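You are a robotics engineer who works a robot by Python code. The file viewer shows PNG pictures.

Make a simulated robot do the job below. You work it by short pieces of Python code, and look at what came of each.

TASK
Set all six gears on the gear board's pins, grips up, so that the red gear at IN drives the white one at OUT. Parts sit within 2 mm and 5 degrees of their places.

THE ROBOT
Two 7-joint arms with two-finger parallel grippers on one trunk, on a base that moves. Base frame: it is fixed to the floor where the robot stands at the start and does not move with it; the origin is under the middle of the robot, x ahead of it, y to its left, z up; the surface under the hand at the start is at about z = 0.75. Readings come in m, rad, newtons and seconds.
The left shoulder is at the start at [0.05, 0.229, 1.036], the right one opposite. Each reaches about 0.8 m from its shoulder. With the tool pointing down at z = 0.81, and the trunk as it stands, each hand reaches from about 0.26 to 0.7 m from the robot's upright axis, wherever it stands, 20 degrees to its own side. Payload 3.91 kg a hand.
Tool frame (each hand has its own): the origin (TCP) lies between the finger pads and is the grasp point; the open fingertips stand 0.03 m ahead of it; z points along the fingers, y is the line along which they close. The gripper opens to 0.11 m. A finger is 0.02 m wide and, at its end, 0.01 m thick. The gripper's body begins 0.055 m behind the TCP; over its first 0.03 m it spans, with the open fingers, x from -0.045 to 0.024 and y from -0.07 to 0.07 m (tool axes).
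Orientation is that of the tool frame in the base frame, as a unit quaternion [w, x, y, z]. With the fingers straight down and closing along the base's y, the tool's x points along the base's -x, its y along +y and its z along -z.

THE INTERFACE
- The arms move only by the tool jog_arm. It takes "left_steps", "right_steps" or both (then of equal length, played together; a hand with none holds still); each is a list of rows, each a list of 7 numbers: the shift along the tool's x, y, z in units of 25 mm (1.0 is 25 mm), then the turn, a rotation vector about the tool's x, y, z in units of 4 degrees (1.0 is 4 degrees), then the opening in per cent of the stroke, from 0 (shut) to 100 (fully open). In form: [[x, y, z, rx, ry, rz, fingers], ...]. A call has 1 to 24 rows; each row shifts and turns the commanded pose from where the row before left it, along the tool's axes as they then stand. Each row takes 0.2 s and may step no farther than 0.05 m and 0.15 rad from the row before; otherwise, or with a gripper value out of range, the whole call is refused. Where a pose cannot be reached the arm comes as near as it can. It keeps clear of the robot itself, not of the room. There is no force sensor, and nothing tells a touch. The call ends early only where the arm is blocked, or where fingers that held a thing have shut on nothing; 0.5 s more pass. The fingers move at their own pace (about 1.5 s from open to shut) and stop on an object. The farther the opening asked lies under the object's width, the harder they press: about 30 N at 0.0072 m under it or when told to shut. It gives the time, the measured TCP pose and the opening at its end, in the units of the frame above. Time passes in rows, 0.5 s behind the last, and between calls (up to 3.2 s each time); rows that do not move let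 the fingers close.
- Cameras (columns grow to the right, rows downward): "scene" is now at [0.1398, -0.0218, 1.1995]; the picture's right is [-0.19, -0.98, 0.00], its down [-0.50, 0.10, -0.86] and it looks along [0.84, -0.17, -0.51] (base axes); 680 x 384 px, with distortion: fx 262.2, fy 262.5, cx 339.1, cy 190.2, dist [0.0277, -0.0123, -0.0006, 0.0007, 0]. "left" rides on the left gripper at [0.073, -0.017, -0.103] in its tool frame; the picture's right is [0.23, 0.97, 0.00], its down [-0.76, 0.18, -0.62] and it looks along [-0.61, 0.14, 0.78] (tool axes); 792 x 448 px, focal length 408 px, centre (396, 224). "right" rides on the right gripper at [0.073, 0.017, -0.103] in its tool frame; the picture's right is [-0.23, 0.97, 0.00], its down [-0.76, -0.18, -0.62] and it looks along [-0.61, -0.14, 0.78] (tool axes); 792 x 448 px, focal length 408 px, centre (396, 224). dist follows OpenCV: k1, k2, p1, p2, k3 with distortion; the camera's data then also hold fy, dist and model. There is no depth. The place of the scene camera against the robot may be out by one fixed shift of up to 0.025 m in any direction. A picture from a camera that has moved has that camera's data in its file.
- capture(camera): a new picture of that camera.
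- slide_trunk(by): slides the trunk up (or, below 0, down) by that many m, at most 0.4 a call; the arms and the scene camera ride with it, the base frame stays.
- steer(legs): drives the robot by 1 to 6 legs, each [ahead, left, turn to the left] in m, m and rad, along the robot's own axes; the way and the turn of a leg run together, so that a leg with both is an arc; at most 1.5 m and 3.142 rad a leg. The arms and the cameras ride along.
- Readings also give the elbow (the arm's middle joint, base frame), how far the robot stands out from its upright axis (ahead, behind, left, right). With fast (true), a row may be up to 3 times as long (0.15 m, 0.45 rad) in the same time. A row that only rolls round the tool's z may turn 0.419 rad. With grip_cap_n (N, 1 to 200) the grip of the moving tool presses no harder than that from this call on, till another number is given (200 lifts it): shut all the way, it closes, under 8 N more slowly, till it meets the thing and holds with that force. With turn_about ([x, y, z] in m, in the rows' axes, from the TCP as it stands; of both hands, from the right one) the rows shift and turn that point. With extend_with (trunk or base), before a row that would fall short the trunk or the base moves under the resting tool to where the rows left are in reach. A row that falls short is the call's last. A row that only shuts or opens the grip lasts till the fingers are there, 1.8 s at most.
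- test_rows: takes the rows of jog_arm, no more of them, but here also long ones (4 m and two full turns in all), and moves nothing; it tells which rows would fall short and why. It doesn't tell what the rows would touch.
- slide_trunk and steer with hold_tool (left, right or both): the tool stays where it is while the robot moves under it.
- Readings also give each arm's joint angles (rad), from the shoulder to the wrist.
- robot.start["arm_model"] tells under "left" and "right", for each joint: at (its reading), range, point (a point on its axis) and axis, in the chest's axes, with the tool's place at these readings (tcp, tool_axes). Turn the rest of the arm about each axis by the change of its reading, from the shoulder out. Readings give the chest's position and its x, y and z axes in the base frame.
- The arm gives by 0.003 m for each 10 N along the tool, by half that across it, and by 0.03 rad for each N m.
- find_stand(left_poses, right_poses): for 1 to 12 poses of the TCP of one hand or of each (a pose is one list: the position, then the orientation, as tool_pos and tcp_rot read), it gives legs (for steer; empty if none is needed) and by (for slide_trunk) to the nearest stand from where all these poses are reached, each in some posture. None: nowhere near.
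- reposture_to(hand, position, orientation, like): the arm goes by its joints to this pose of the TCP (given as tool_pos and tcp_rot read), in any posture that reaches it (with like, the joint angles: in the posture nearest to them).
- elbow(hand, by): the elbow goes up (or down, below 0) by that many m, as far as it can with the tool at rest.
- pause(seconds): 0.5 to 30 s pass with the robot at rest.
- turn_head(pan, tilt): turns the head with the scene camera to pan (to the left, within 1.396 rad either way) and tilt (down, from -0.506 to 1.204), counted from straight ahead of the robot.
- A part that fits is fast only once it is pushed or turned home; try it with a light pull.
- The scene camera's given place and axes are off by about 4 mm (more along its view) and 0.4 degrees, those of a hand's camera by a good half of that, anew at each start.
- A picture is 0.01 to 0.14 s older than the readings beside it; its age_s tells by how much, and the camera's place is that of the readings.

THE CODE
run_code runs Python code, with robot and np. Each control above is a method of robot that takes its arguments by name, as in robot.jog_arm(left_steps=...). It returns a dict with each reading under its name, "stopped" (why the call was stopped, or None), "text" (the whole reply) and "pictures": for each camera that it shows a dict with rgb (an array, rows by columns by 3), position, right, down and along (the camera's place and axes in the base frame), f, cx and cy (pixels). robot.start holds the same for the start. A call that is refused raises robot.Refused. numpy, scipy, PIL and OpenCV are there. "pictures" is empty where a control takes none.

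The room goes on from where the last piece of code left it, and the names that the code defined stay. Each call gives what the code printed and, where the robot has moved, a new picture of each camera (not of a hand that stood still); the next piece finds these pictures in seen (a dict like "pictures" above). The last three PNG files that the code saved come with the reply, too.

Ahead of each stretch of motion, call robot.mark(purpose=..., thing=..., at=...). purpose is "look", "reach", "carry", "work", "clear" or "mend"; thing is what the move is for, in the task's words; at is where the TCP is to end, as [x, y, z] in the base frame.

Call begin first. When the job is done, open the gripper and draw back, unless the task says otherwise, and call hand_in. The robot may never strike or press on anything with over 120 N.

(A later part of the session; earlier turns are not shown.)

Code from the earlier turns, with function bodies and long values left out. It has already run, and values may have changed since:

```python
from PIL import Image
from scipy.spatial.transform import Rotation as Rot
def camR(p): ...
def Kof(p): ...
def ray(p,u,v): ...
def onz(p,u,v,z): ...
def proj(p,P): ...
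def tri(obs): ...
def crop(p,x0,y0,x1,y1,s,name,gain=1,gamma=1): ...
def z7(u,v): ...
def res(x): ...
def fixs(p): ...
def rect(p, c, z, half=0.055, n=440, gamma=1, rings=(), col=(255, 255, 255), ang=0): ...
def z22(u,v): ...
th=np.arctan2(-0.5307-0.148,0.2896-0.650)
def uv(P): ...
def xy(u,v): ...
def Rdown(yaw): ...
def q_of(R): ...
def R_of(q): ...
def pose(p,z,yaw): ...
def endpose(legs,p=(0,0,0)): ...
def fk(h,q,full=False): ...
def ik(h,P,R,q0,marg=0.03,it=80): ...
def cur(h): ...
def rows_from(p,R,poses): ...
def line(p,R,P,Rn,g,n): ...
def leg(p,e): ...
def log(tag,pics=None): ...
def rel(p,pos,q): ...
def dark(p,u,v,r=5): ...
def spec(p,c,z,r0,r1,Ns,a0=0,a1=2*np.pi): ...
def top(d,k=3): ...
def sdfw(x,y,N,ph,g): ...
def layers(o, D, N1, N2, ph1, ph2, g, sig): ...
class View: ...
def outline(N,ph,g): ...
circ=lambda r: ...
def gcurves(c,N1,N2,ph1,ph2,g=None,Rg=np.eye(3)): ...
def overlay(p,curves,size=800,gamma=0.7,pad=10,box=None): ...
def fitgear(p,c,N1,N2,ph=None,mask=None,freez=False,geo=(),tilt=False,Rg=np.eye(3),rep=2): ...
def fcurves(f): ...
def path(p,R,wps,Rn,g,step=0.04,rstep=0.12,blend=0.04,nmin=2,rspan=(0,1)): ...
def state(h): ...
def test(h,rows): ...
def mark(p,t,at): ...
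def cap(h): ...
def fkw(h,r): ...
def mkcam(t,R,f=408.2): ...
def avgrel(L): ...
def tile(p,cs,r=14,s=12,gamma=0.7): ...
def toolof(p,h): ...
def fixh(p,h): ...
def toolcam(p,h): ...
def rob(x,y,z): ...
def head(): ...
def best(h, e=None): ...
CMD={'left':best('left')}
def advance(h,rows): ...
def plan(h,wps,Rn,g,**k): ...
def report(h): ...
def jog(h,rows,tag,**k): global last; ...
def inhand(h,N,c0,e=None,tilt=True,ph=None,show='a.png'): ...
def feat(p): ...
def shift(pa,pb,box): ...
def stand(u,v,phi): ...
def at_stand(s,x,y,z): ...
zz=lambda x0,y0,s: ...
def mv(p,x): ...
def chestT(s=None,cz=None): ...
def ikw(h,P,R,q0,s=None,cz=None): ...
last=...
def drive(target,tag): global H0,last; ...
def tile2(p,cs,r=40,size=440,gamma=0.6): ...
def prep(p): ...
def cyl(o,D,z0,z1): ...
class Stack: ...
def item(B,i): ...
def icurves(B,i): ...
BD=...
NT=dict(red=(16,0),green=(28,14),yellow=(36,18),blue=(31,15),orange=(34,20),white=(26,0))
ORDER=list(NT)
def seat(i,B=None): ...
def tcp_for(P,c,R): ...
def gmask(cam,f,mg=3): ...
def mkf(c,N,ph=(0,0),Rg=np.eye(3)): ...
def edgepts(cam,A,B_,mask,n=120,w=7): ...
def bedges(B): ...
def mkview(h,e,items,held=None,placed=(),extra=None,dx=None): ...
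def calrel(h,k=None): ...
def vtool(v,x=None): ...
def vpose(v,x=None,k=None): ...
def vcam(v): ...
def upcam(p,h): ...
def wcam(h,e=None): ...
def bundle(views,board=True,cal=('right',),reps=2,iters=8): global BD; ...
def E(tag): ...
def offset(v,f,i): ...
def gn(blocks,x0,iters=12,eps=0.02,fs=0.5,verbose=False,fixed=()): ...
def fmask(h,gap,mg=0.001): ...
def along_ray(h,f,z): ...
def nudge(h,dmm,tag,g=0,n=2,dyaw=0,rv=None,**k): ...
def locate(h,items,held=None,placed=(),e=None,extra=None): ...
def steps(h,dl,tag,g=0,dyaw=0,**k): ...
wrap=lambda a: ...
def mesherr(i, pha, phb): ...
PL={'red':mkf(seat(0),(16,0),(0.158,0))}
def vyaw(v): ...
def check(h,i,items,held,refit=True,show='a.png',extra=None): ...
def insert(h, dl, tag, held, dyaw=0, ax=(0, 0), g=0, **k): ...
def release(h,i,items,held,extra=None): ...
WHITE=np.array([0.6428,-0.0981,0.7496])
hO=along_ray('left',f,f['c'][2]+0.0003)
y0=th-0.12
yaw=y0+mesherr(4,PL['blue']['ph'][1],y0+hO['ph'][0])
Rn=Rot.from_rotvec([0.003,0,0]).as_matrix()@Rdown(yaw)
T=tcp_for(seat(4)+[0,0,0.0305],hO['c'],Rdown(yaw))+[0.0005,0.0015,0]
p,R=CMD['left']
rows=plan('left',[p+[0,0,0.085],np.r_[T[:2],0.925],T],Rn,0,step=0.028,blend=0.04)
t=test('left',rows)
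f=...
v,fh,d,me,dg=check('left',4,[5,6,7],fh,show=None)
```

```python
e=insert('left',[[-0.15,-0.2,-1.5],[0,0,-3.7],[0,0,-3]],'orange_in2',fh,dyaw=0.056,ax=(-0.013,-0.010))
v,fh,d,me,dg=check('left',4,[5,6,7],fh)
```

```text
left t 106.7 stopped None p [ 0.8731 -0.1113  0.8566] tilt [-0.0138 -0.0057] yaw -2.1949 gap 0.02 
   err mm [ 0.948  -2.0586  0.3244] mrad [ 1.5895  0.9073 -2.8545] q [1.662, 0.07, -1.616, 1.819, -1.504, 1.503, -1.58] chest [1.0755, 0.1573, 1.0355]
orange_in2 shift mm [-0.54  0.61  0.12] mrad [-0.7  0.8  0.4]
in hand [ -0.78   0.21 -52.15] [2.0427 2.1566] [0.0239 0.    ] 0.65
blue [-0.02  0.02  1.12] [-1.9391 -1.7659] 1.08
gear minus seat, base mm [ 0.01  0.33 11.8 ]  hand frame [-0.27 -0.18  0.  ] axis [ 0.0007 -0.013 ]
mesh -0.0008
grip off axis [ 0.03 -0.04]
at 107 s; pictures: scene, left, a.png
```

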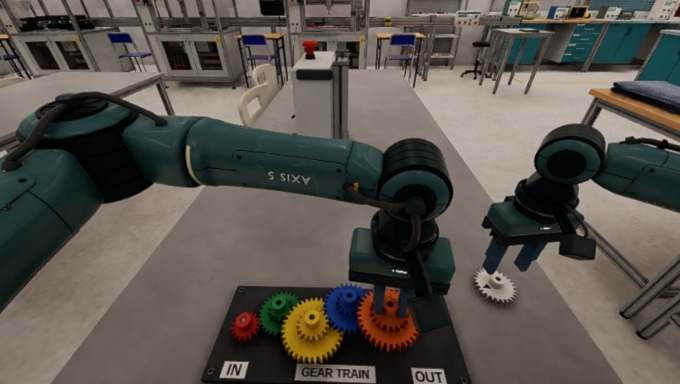

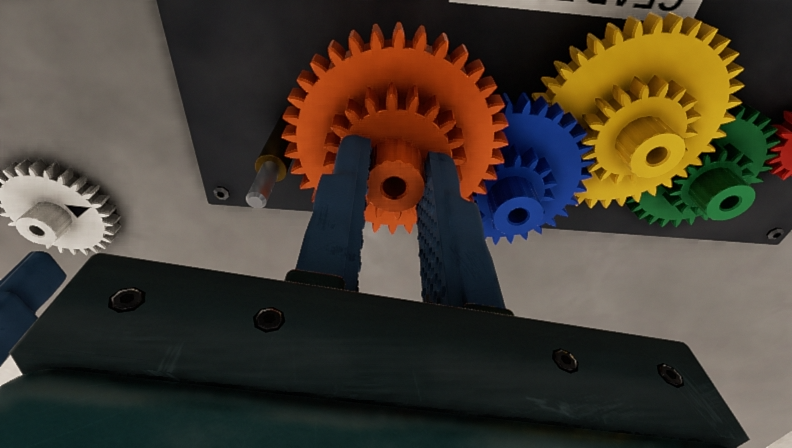

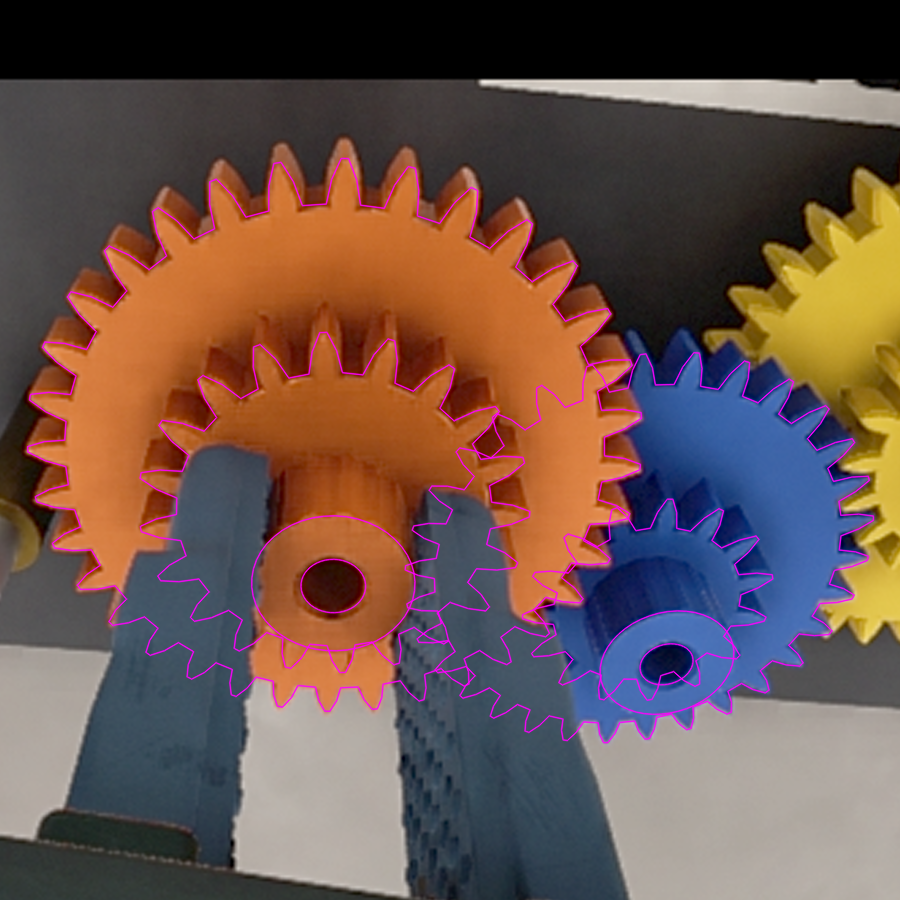

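```python
e=insert('left',[[0,0,-2.5],[0,0,-3.5],[0,0,-3.3],[0,0,-2.1]],'orange_in3',fh)
v,fh,d,me,dg=check('left',4,[5,6],fh,show=None)
```

```text
left t 108.5 stopped None p [ 0.873  -0.1115  0.8467] tilt [-0.013  -0.0129] yaw -2.1932 gap 0.02 
   err mm [ 0.8364 -2.1887  1.7881] mrad [-5.5218  0.0927 -1.071 ] q [1.648, 0.065, -1.637, 1.82, -1.529, 1.489, -1.571] chest [1.0756, 0.1572, 1.0356]
orange_in3 shift mm [-0.3   1.12 -0.54] mrad [ 0.1 -0.2 -0.2]
in hand [ -0.79   0.22 -52.03] [2.0424 2.1553] [ 0.0215 -0.0004] 0.65
blue [ 0.02 -0.22  1.12] [-1.938  -1.7682] 1.02
gear minus seat, base mm [0.24 0.38 1.32]  hand frame [-0.45 -0.02  0.01] axis [-0.     -0.0045]
mesh -0.0006
grip off axis [0.24 0.25]
at 109 s; pictures: scene, left
```

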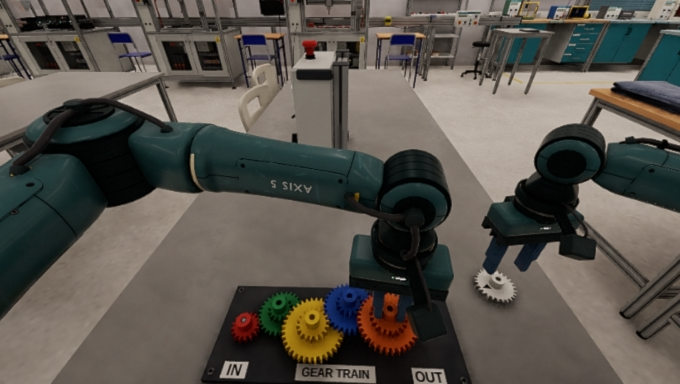

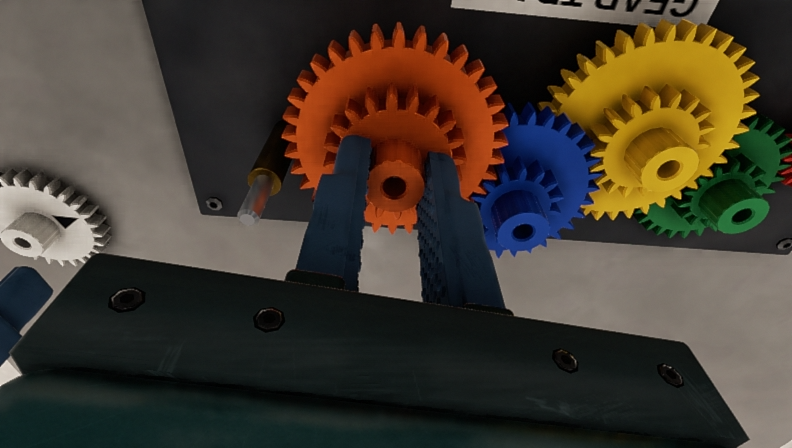

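```python
v=release('left',4,[5,6],fh)
p,R=CMD['left'];T=np.r_[xy(0.58,0.13),0.96];Rn=Rdown(th-0.45)
t_,Rc=calrel('left');print(proj(mkcam(T+Rn@t_,Rn@Rc),np.array([seat(i) for i in range(6)])))
rows=plan('left',[p+[0,0,0.06],T],Rn,42,step=0.038,blend=0.03,rspan=(0.15,1));t=test('left',rows);print(len(rows),t)
if 'every' in t and last['left_finger_gap']>0.035:
    mark('clear','orange gear',T)
    e=jog('left',rows,'left_park')
    e=log('white_pre2',{'right':cap('right')});cam=wcam('right')
    f=fitgear(cam,WHITE,26,0,ph=[0.085,0],mask=fmask('right',0.0468));print(f['c'],f['ph'],f['rms'])
    p,R=best('right');T=(f['c']+WHITE)/2+[0,0,0.0428]
    mark('reach','white gear',T)
    e=nudge('right',(T-p)*1000,'white_at',g=42,n=3,rv=[0.001,0.002,0])
    f=inhand('right',(26,0),[0,0,-0.043],tilt=False,ph=[f['ph'][0]+1.9103,0],show='b.png')
```

```text
left t 109.5 stopped None p [ 0.8718 -0.1084  0.846 ] tilt [-0.0123 -0.0133] yaw -2.1941 gap 0.0418 
   err mm [-0.3433  0.9297  1.0729] mrad [-5.9635 -0.5921 -1.894 ] q [1.648, 0.059, -1.637, 1.82, -1.529, 1.489, -1.567] chest [1.0756, 0.1575, 1.0355]
orange_rel shift mm [ 0.25 -0.09 -0.42] mrad [-0.4 -0.   0.7]
orange minus seat [0.31 0.32 1.42] [-0.1583 -0.0418] [ 0.0003 -0.0078] 0.67
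[[330.0217  49.8004]
 [276.6289  95.5273]
 [185.0118  82.4667]
 [135.5091 140.6264]
 [ 38.055  133.1831]
 [-13.4399 178.5157]]
11 every row is in reach
left t 112.2 stopped None p [ 1.0998 -0.2392  0.9606] tilt [-0.0024 -0.0043] yaw -2.5047 gap 0.0456 
   err mm [-1.4967 -0.4115  0.6347] mrad [-4.3101  2.3676  4.292 ] q [1.763, 0.922, -1.367, 2.164, -1.272, 1.794, -2.347] chest [1.0766, 0.1572, 1.0353]
[ 0.6429 -0.0993  0.7496] [0.087 0.   ] 1.2500011415880892
right t 113.2 stopped None p [ 0.6438 -0.0996  0.7916] tilt [ 0.0029 -0.0026] yaw -1.9116 gap 0.0468 
   err mm [-1.2932 -4.4132 -2.8644] mrad [-0.6235 -4.8852 -8.6237] q [1.375, 1.1, -1.511, 1.955, 1.445, -1.494, 0.759] chest [1.0771, 0.1577, 1.0366]
   gear in hand frame [ -0.4205  -0.9821 -42.7107] ph [1.9986 0.    ] axis [0. 0.] rms 1.24
at 113 s; pictures: scene, right, left, a.png, b.png
```

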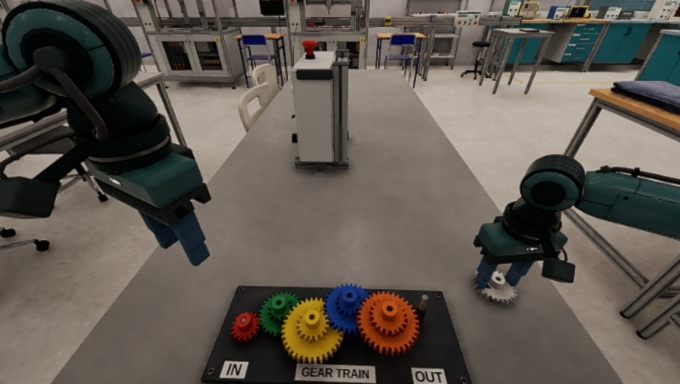

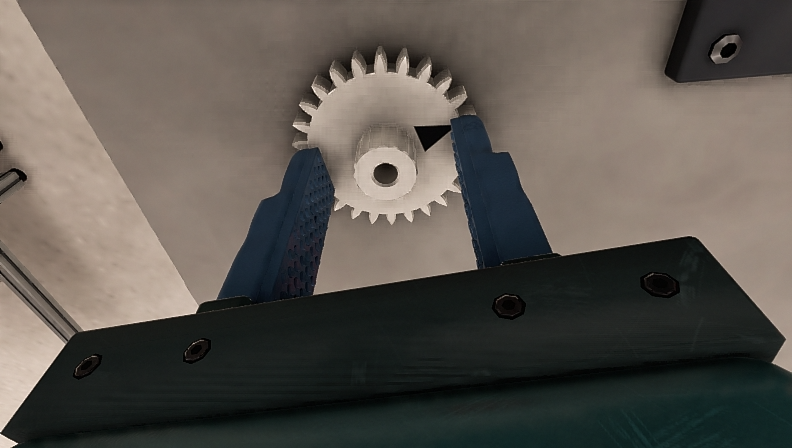

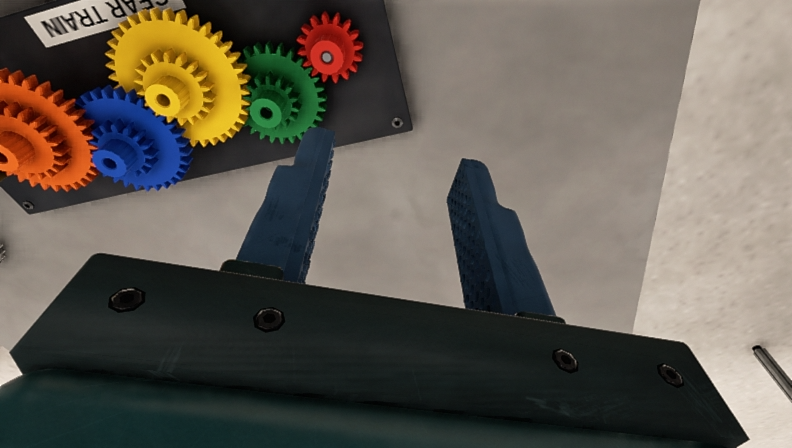

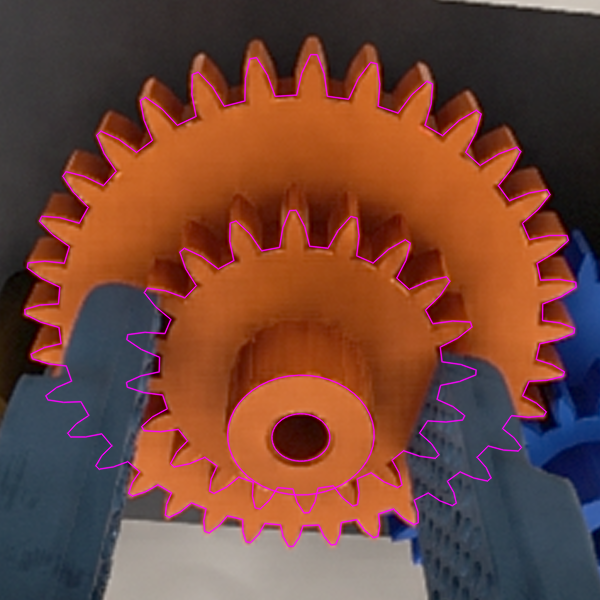

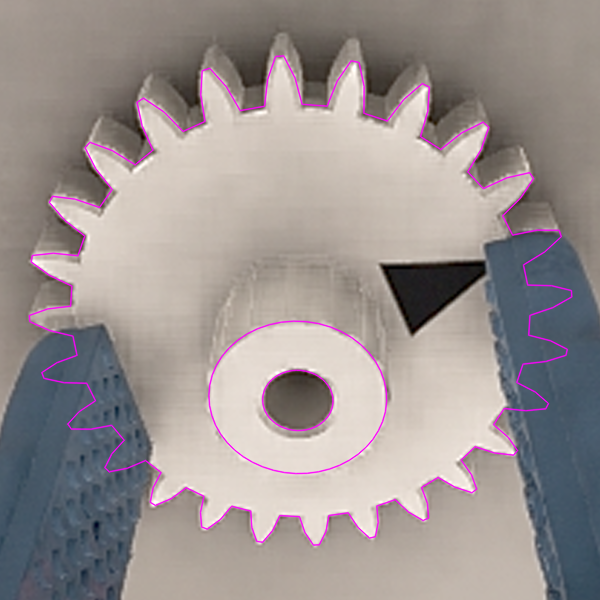

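```python
e=jog('right',[[0.4/25,-0.7/25,0,0,0,0,34],[0,0,0,0,0,0,0],[0,0,0,0,0,0,0]],'white_grip')
f=inhand('right',(26,0),[0,0,-0.0425],tilt=False,ph=f['ph'],show=None)
hW=along_ray('right',f,(f['c'][2]+0.7492-best('right')[0][2])/2);print(hW['c'])
y0=th+0.2;yaw=y0+mesherr(5,PL['orange']['ph'][1],y0+hW['ph'][0]);print(yaw-y0)
Rn=Rot.from_rotvec([-0.001,0.002,0.008]).as_matrix()@Rdown(yaw)
T=tcp_for(seat(5)+[0,0,0.0305],hW['c'],Rdown(yaw))+[0.0025,0.0045,0.003]
p,R=CMD['right'];rows=plan('right',[p+[0,0,0.085],np.r_[T[:2],0.922],T],Rn,0,step=0.028,blend=0.035);t=test('right',rows);print(T,len(rows),t)
if 0.017<last['right_finger_gap']<0.023 and 'every' in t:
    mark('carry','white gear',tcp_for(seat(5),hW['c'],Rn))
    e=jog('right',rows,'white_over')
    v,fh,d,me,dg=check('right',5,[6,7],hW)
```

```text
right t 114.6 stopped None p [ 0.6436 -0.0982  0.793 ] tilt [-0.0052  0.0017] yaw -1.9117 gap 0.0208 
   err mm [-0.9921 -3.6725 -1.4702] mrad [ 3.6633  3.2005 -8.7356] q [1.377, 1.1, -1.511, 1.96, 1.442, -1.503, 0.764] chest [1.0771, 0.1578, 1.0366]
   gear in hand frame [  0.8859  -0.1691 -43.7821] ph [1.9949 0.    ] axis [0. 0.] rms 0.701
[ 0.0009 -0.0002 -0.0438]
0.02011973392403643
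[ 0.8184 -0.0978  0.881 ] 14 every row is in reach
right t 117.8 stopped None p [ 0.8149 -0.1013  0.879 ] tilt [0.0022 0.0019] yaw -1.8389 gap 0.0208 
   err mm [-3.4911 -3.4269 -1.9759] mrad [ 2.9201 -4.2017 -8.0949] q [1.55, 0.728, -1.428, 2.192, 1.635, -1.684, 1.293] chest [1.077, 0.1577, 1.0363]
white_over shift mm [ 0.31  0.09 -0.2 ] mrad [ 0.2 -0.   0.3]
in hand [  0.86  -0.07 -43.63] [1.9993 0.    ] [-0.0058 -0.0071] 0.81
orange [ 0.43 -0.07  1.42] [-0.1593 -0.052 ] 0.82
gear minus seat, base mm [-0.49  1.25 31.47]  hand frame [-1.08 -0.8  -0.  ] axis [-0.0076  0.0054]
mesh 0.0033
grip off axis [-0.61  1.34]
at 118 s; pictures: scene, right, a.png
```

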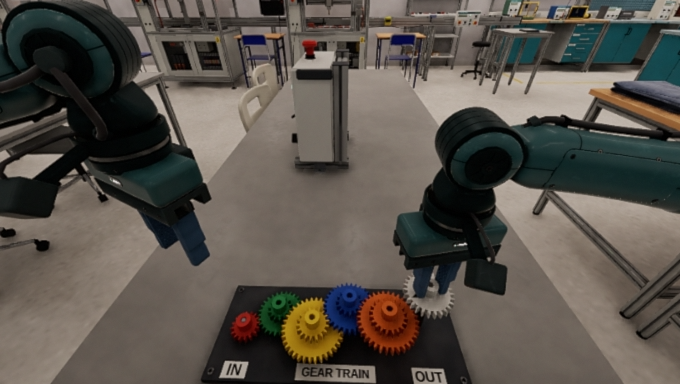

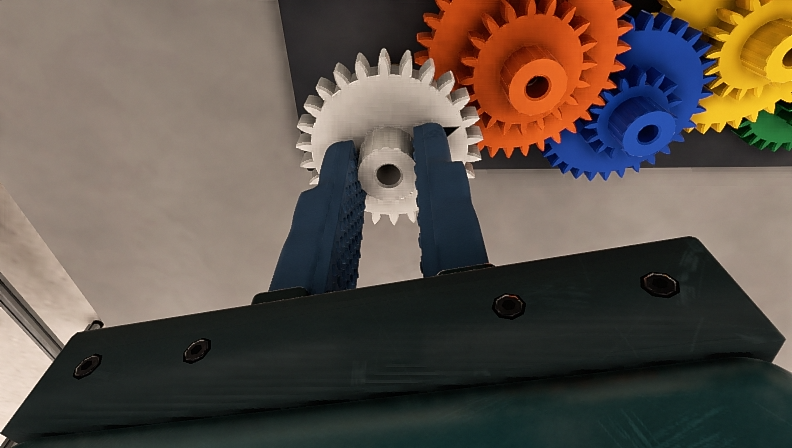

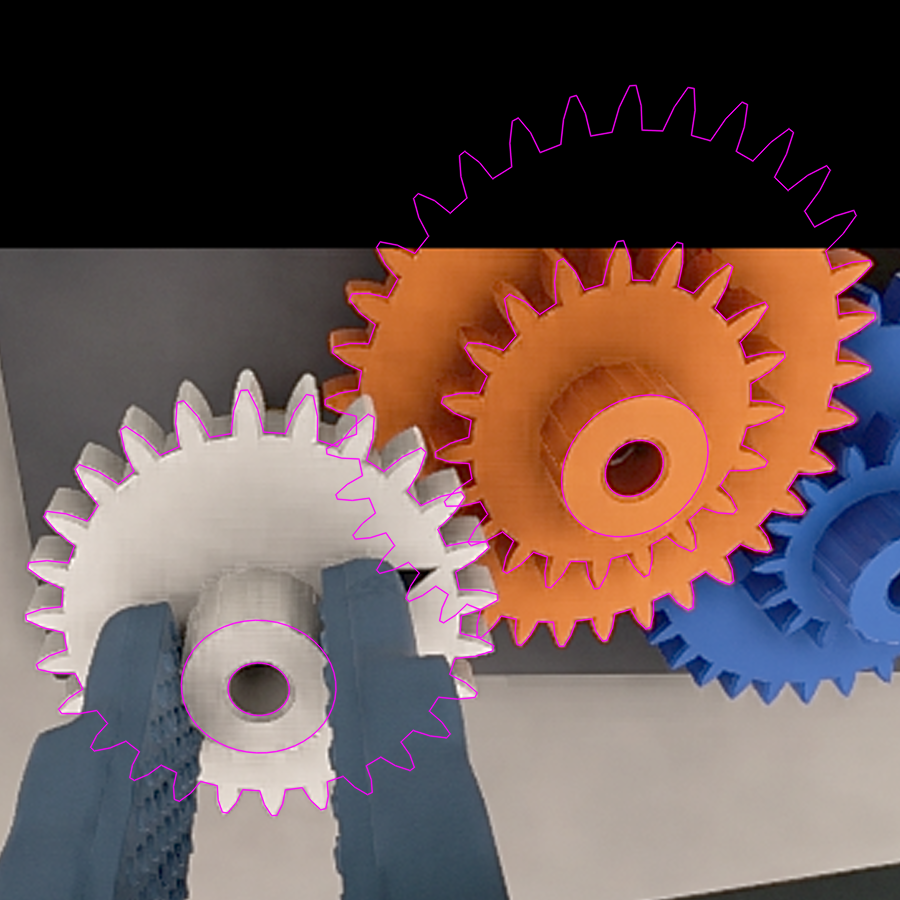

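```python
def refs(v,fh,h='right'):
    cam=vcam(v);M=fmask(h,0.0208)&gmask(upcam(cam,h),fh,2)
    for i in(4,3):
        k=ORDER[i];f=fitgear(cam,seat(i)+[0,0,.001],*NT[k],ph=PL[k]['ph'],mask=M);print('  ref',k,((f['c']-seat(i))*1000).round(2));M=M&gmask(cam,f,1)
refs(v,fh)
e=insert('right',[[0.5,-1.15,-2],[0,0,-2.2]],'white_al1',fh)
v,fh,d,me,dg=check('right',5,[6,7],fh,show=None);refs(v,fh)
```

```text
ref orange [ 0.49 -0.25  1.  ]
  ref blue [ 0.49 -0.42  1.  ]
right t 118.6 stopped None p [ 0.8154 -0.1025  0.874 ] tilt [0.002  0.0043] yaw -1.839 gap 0.0208 
   err mm [-3.545 -3.455 -2.791] mrad [ 5.307  -3.9357 -8.211 ] q [1.539, 0.724, -1.435, 2.187, 1.621, -1.679, 1.292] chest [1.077, 0.1577, 1.0363]
white_al1 shift mm [ 0.   -0.2   0.08] mrad [-0.2 -0.1 -0.1]
in hand [  0.9   -0.1  -43.87] [1.9999 0.    ] [-0.0013 -0.0081] 0.81
orange [ 0.59 -0.17  1.42] [-0.1597 -0.0517] 0.84
gear minus seat, base mm [-0.4  -0.16 26.49]  hand frame [ 0.26 -0.34  0.  ] axis [-0.0095 -0.0007]
mesh 0.003
grip off axis [-0.56 -0.17]
  ref orange [ 0.64 -0.35  1.  ]
  ref blue [ 0.61 -0.49  1.  ]
at 119 s; pictures: scene, right
```

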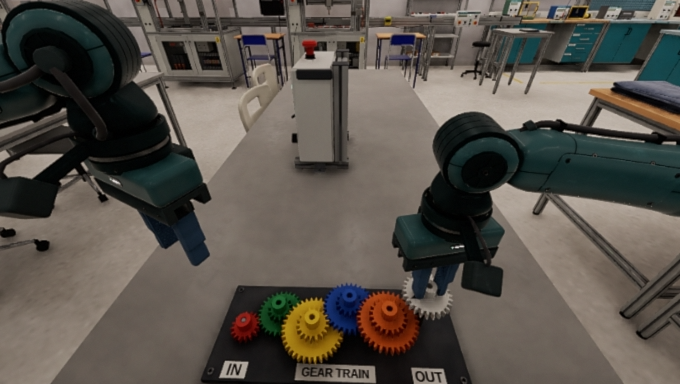

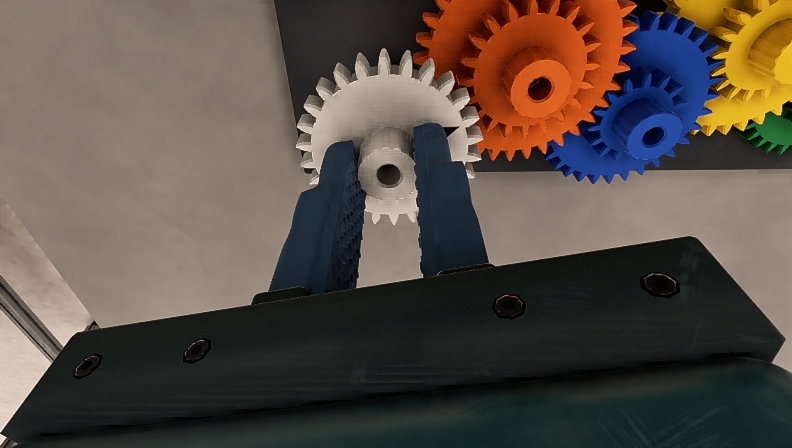

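```python
e=insert('right',[[0.6,0,-0.5],[0,0,-1.3],[0,0,-2.2],[0,0,-3]],'white_in1',fh)
v,fh,d,me,dg=check('right',5,[6,7],fh,show=None);refs(v,fh)
```

```text
right t 119.9 stopped None p [ 0.8165 -0.1031  0.8673] tilt [-0.0032  0.0041] yaw -1.8393 gap 0.0208 
   err mm [-3.0126 -4.1507 -2.5041] mrad [ 5.1332  1.2115 -8.4477] q [1.527, 0.719, -1.447, 2.187, 1.6, -1.672, 1.295] chest [1.0769, 0.1579, 1.0363]
white_in1 shift mm [ 0.15  0.21 -0.17] mrad [0.2 0.  0.2]
in hand [  0.84  -0.13 -43.87] [1.9989 0.    ] [ 0.0043 -0.0074] 0.78
orange [ 0.59 -0.19  1.42] [-0.1592 -0.0503] 0.82
gear minus seat, base mm [ 0.65 -0.37 19.52]  hand frame [0.19 0.72 0.  ] axis [-0.005  -0.0065]
mesh 0.0027
grip off axis [ 0.56 -0.48]
  ref orange [ 0.67 -0.39  1.  ]
  ref blue [ 0.64 -0.55  1.  ]
at 120 s; pictures: scene, right
```

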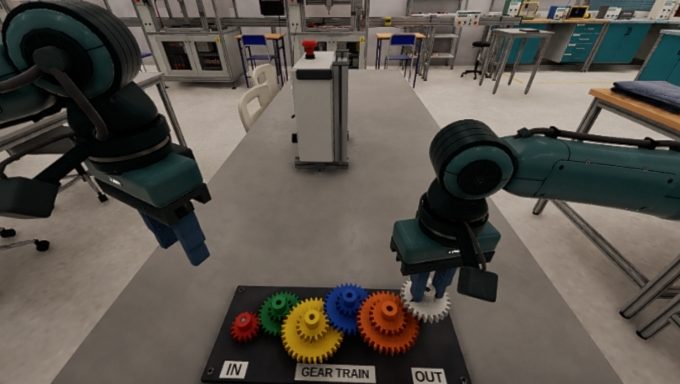

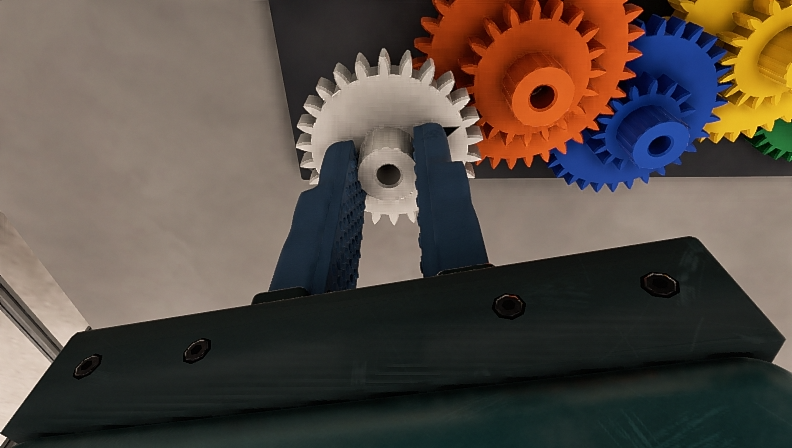

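```python
e=insert('right',[[-0.15,0.1,-3.7],[0,0,-4.8],[0,0,-4.4],[0,0,-3.8],[0,0,-2.5]],'white_in2',fh)
v,fh,d,me,dg=check('right',5,[6,7],fh);refs(v,fh)
```

```text
right t 121.1 stopped None p [ 0.8158 -0.1028  0.8484] tilt [-0.0031  0.0049] yaw -1.8392 gap 0.0208 
   err mm [-3.567  -3.8703 -2.2034] mrad [ 5.8955  1.1405 -8.3402] q [1.51, 0.723, -1.494, 2.19, 1.557, -1.632, 1.293] chest [1.0767, 0.1562, 1.0365]
white_in2 shift mm [ 0.42 -0.34 -0.09] mrad [-0.2 -0.2 -0.1]
in hand [  0.79  -0.11 -43.64] [1.9987 0.    ] [ 0.0055 -0.0104] 0.81
orange [ 0.08 -0.1   1.42] [-0.1582 -0.05  ] 0.84
gear minus seat, base mm [ 0.25 -0.49  0.94]  hand frame [0.4  0.37 0.  ] axis [-0.0086 -0.0072]
mesh 0.003
grip off axis [ 0.11 -0.61]
  ref orange [ 0.16 -0.34  1.  ]
  ref blue [ 0.03 -0.32  1.  ]
at 121 s; pictures: scene, right, a.png
```

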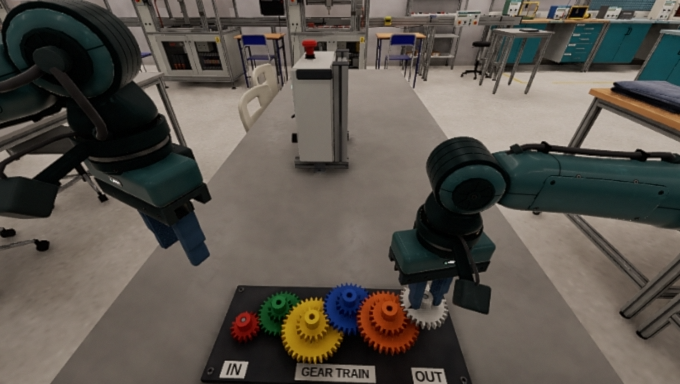

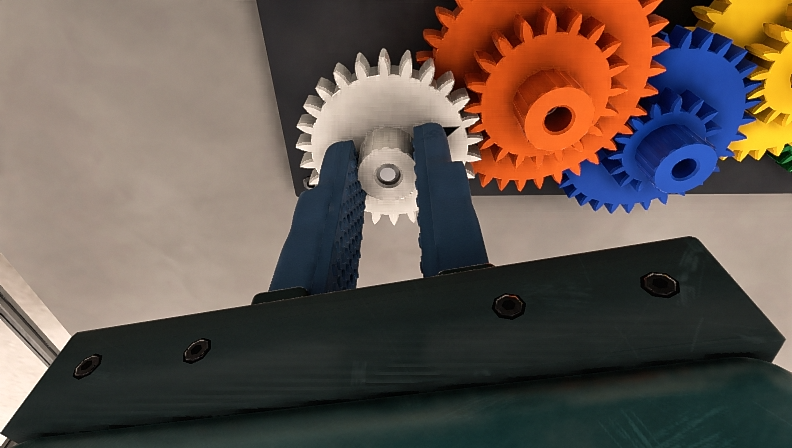

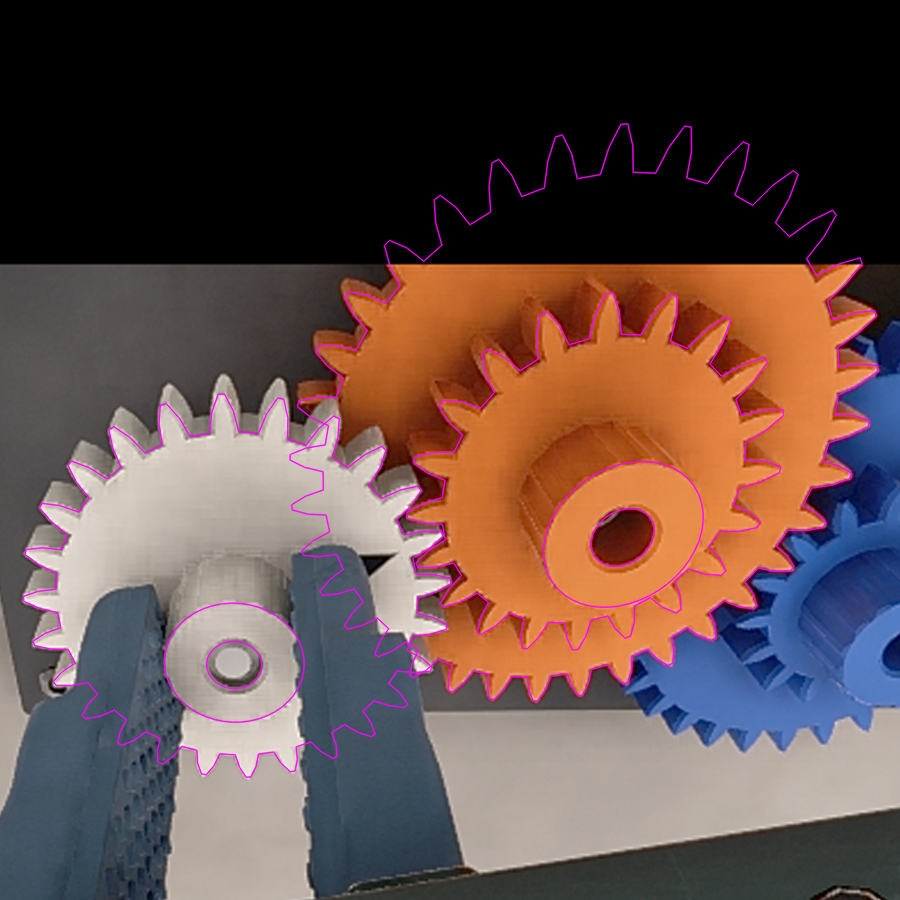

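```python
v=release('right',5,[6],fh)
p,R=CMD['right'];T=np.r_[xy(0.19,0.125),0.96];Rn=Rdown(th+0.42)
t_,Rc=calrel('right');print(proj(mkcam(T+Rn@t_,Rn@Rc),np.array([seat(i) for i in range(6)])))
rows=plan('right',[p+[0,0,0.06],T],Rn,42,step=0.03,blend=0.025,rspan=(0.25,1))
for r_ in rows[3:]: r_[6]=100
t=test('right',rows);print(len(rows),t)
if 'every' in t and last['right_finger_gap']>0.035:
    mark('clear','white gear',T)
    rows_l=[[0,0,0,0,0,0,100]]*len(rows)
    e=jog('right',rows,'right_park',left_steps=rows_l)
```

```text
right t 121.8 stopped None p [ 0.8178 -0.1038  0.8479] tilt [-0.0033  0.0042] yaw -1.8397 gap 0.0415 
   err mm [-1.5222 -4.9236 -2.6809] mrad [ 5.1939  1.2696 -8.8524] q [1.508, 0.719, -1.496, 2.19, 1.553, -1.63, 1.297] chest [1.0768, 0.1561, 1.0365]
white_rel shift mm [-0.    0.23 -0.1 ] mrad [0.2 0.1 0.2]
white minus seat [ 0.59 -0.29  1.54] [ 0.1613 -1.8395] [-0.0043 -0.0031] 1.24
[[821.118  122.5303]
 [744.5994 136.943 ]
 [713.4492  97.2201]
 [631.0427 126.8635]
 [581.6199  85.3047]
 [497.2065 105.2032]]
7 every row is in reach
right t 123.7 stopped None p [ 0.7572 -0.0534  0.9584] tilt [-0.0015  0.0015] yaw -1.6451 gap 0.1099 
   err mm [-2.0064 -1.8989 -1.5686] mrad [ 1.5051  1.5185 -6.1182] q [1.679, 0.969, -1.258, 2.248, 1.88, -1.841, 0.965] chest [1.0768, 0.1561, 1.0365]
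at 124 s; pictures: scene, right, left, a.png
```

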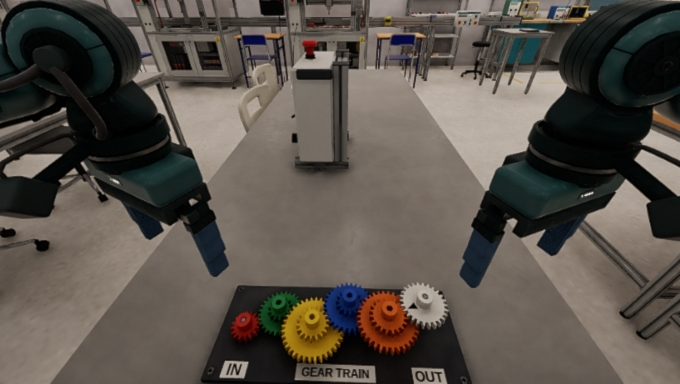

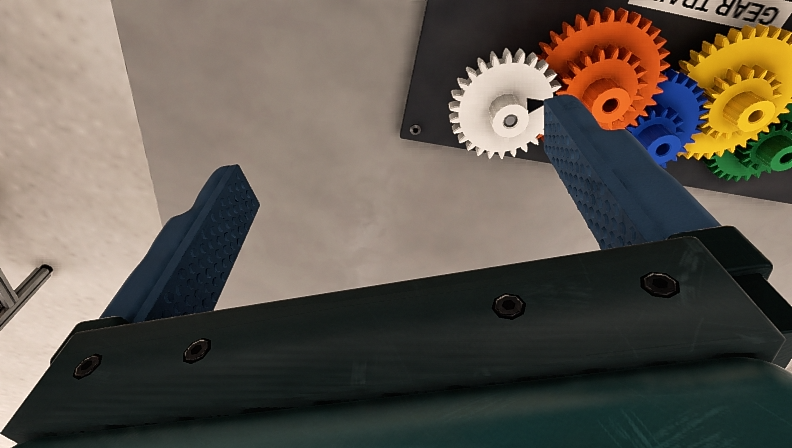

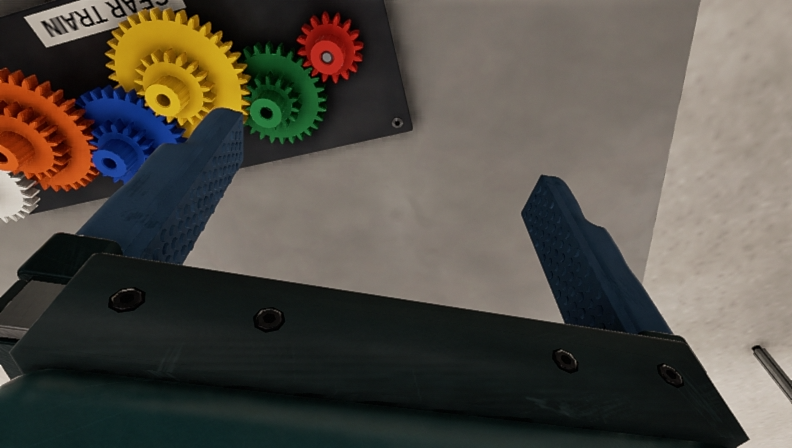

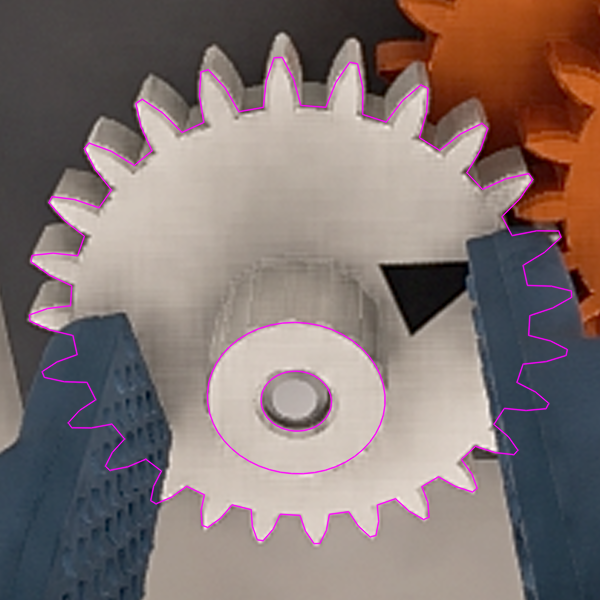

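```python
e=log('final',{k:cap(k) for k in('left','right','scene')});FIN={};ims=[]
for h,items,ks in [('right',[6],(5,4,3,2)),('left',[7],(3,2,1,0))]:
    v=locate(h,items,None,list(PL.values()));cam=vcam(v);cv=[]
    for i in ks:
        k=ORDER[i];M=fmask(h,0.11)
        if i<5: M=M&gmask(cam,PL[ORDER[i+1]],1)
        f=fitgear(cam,seat(i)+[0,0,.001],*NT[k],ph=PL[k]['ph'],mask=M,tilt=True)
        print(h,k,'off mm',((f['c']-seat(i))*1000)[:2].round(2),'tilt deg',round(np.degrees(np.hypot(*f['Rg'][:2,2])),2));FIN[k]=f;cv+=fcurves(f)
    ims.append(overlay(cam,cv,size=800))
for i in range(1,6):
    a=FIN[ORDER[i-1]];print(ORDER[i-1],ORDER[i],'phase error mm',round(mesherr(i,a['ph'][1 if i>1 else 0],FIN[ORDER[i]]['ph'][0])*1.25*NT[ORDER[i]][0],2))
Image.fromarray(np.hstack(ims)).save('a.png');crop(e['pics']['scene'],195,270,475,384,5,'b.png',gamma=0.7)
```

```text
final shift mm [ 0.07  0.46 -0.23] mrad [ 0.4 -0.2 -0.2]
right white off mm [ 0.27 -0.43] tilt deg 0.28
right orange off mm [ 0.53 -0.27] tilt deg 0.36
right blue off mm [ 0.32 -0.23] tilt deg 0.42
right yellow off mm [ 0.33 -0.43] tilt deg 0.07
final shift mm [-0.46  0.14  0.08] mrad [ 0.1  0.3 -0.4]
left blue off mm [-0.73  0.82] tilt deg 0.82
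left yellow off mm [-0.74  0.51] tilt deg 0.74
left green off mm [-0.4  -0.04] tilt deg 0.12
left red off mm [0.27 0.26] tilt deg 0.35
red green phase error mm -0.12
green yellow phase error mm 0.16
yellow blue phase error mm 0.31
blue orange phase error mm 0.39
orange white phase error mm 0.04
at 124 s; pictures: a.png, b.png
```

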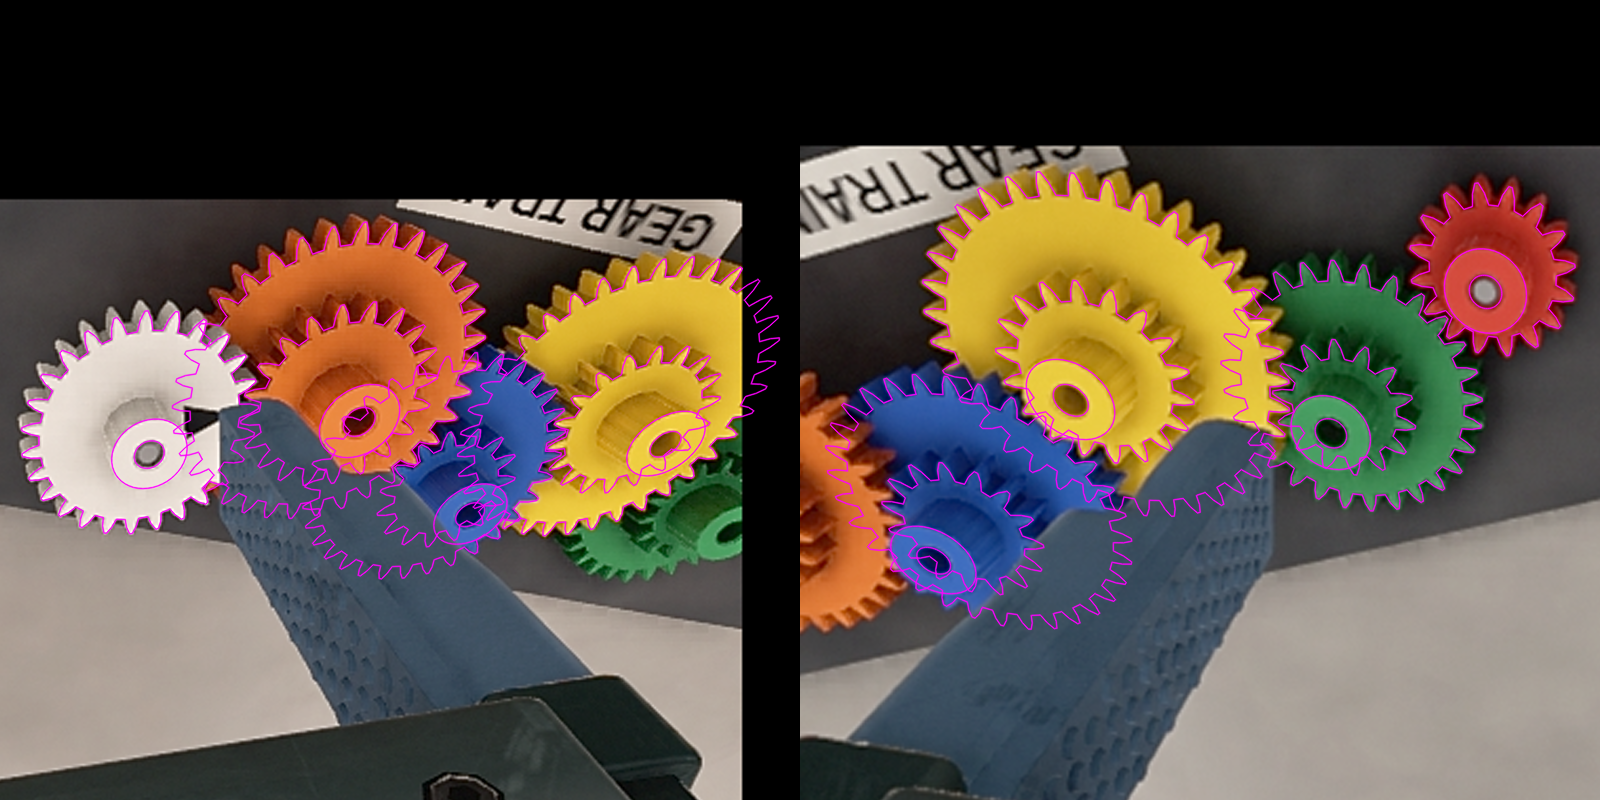

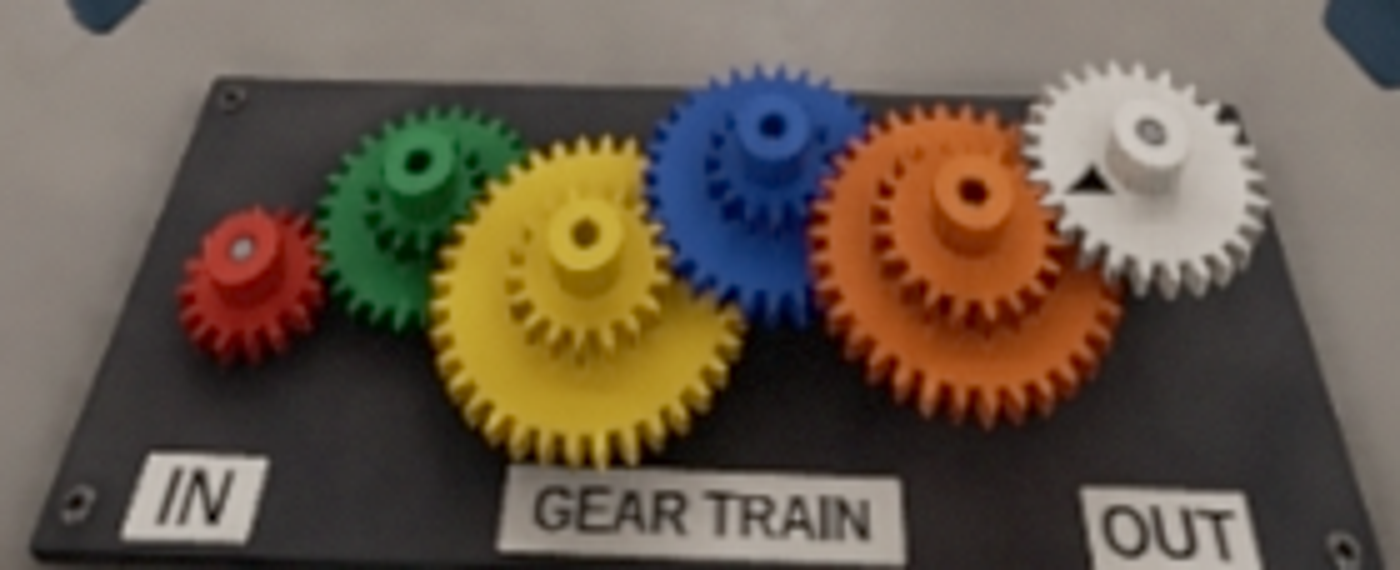

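Request:
hand_in()

```text
Handed in.
```

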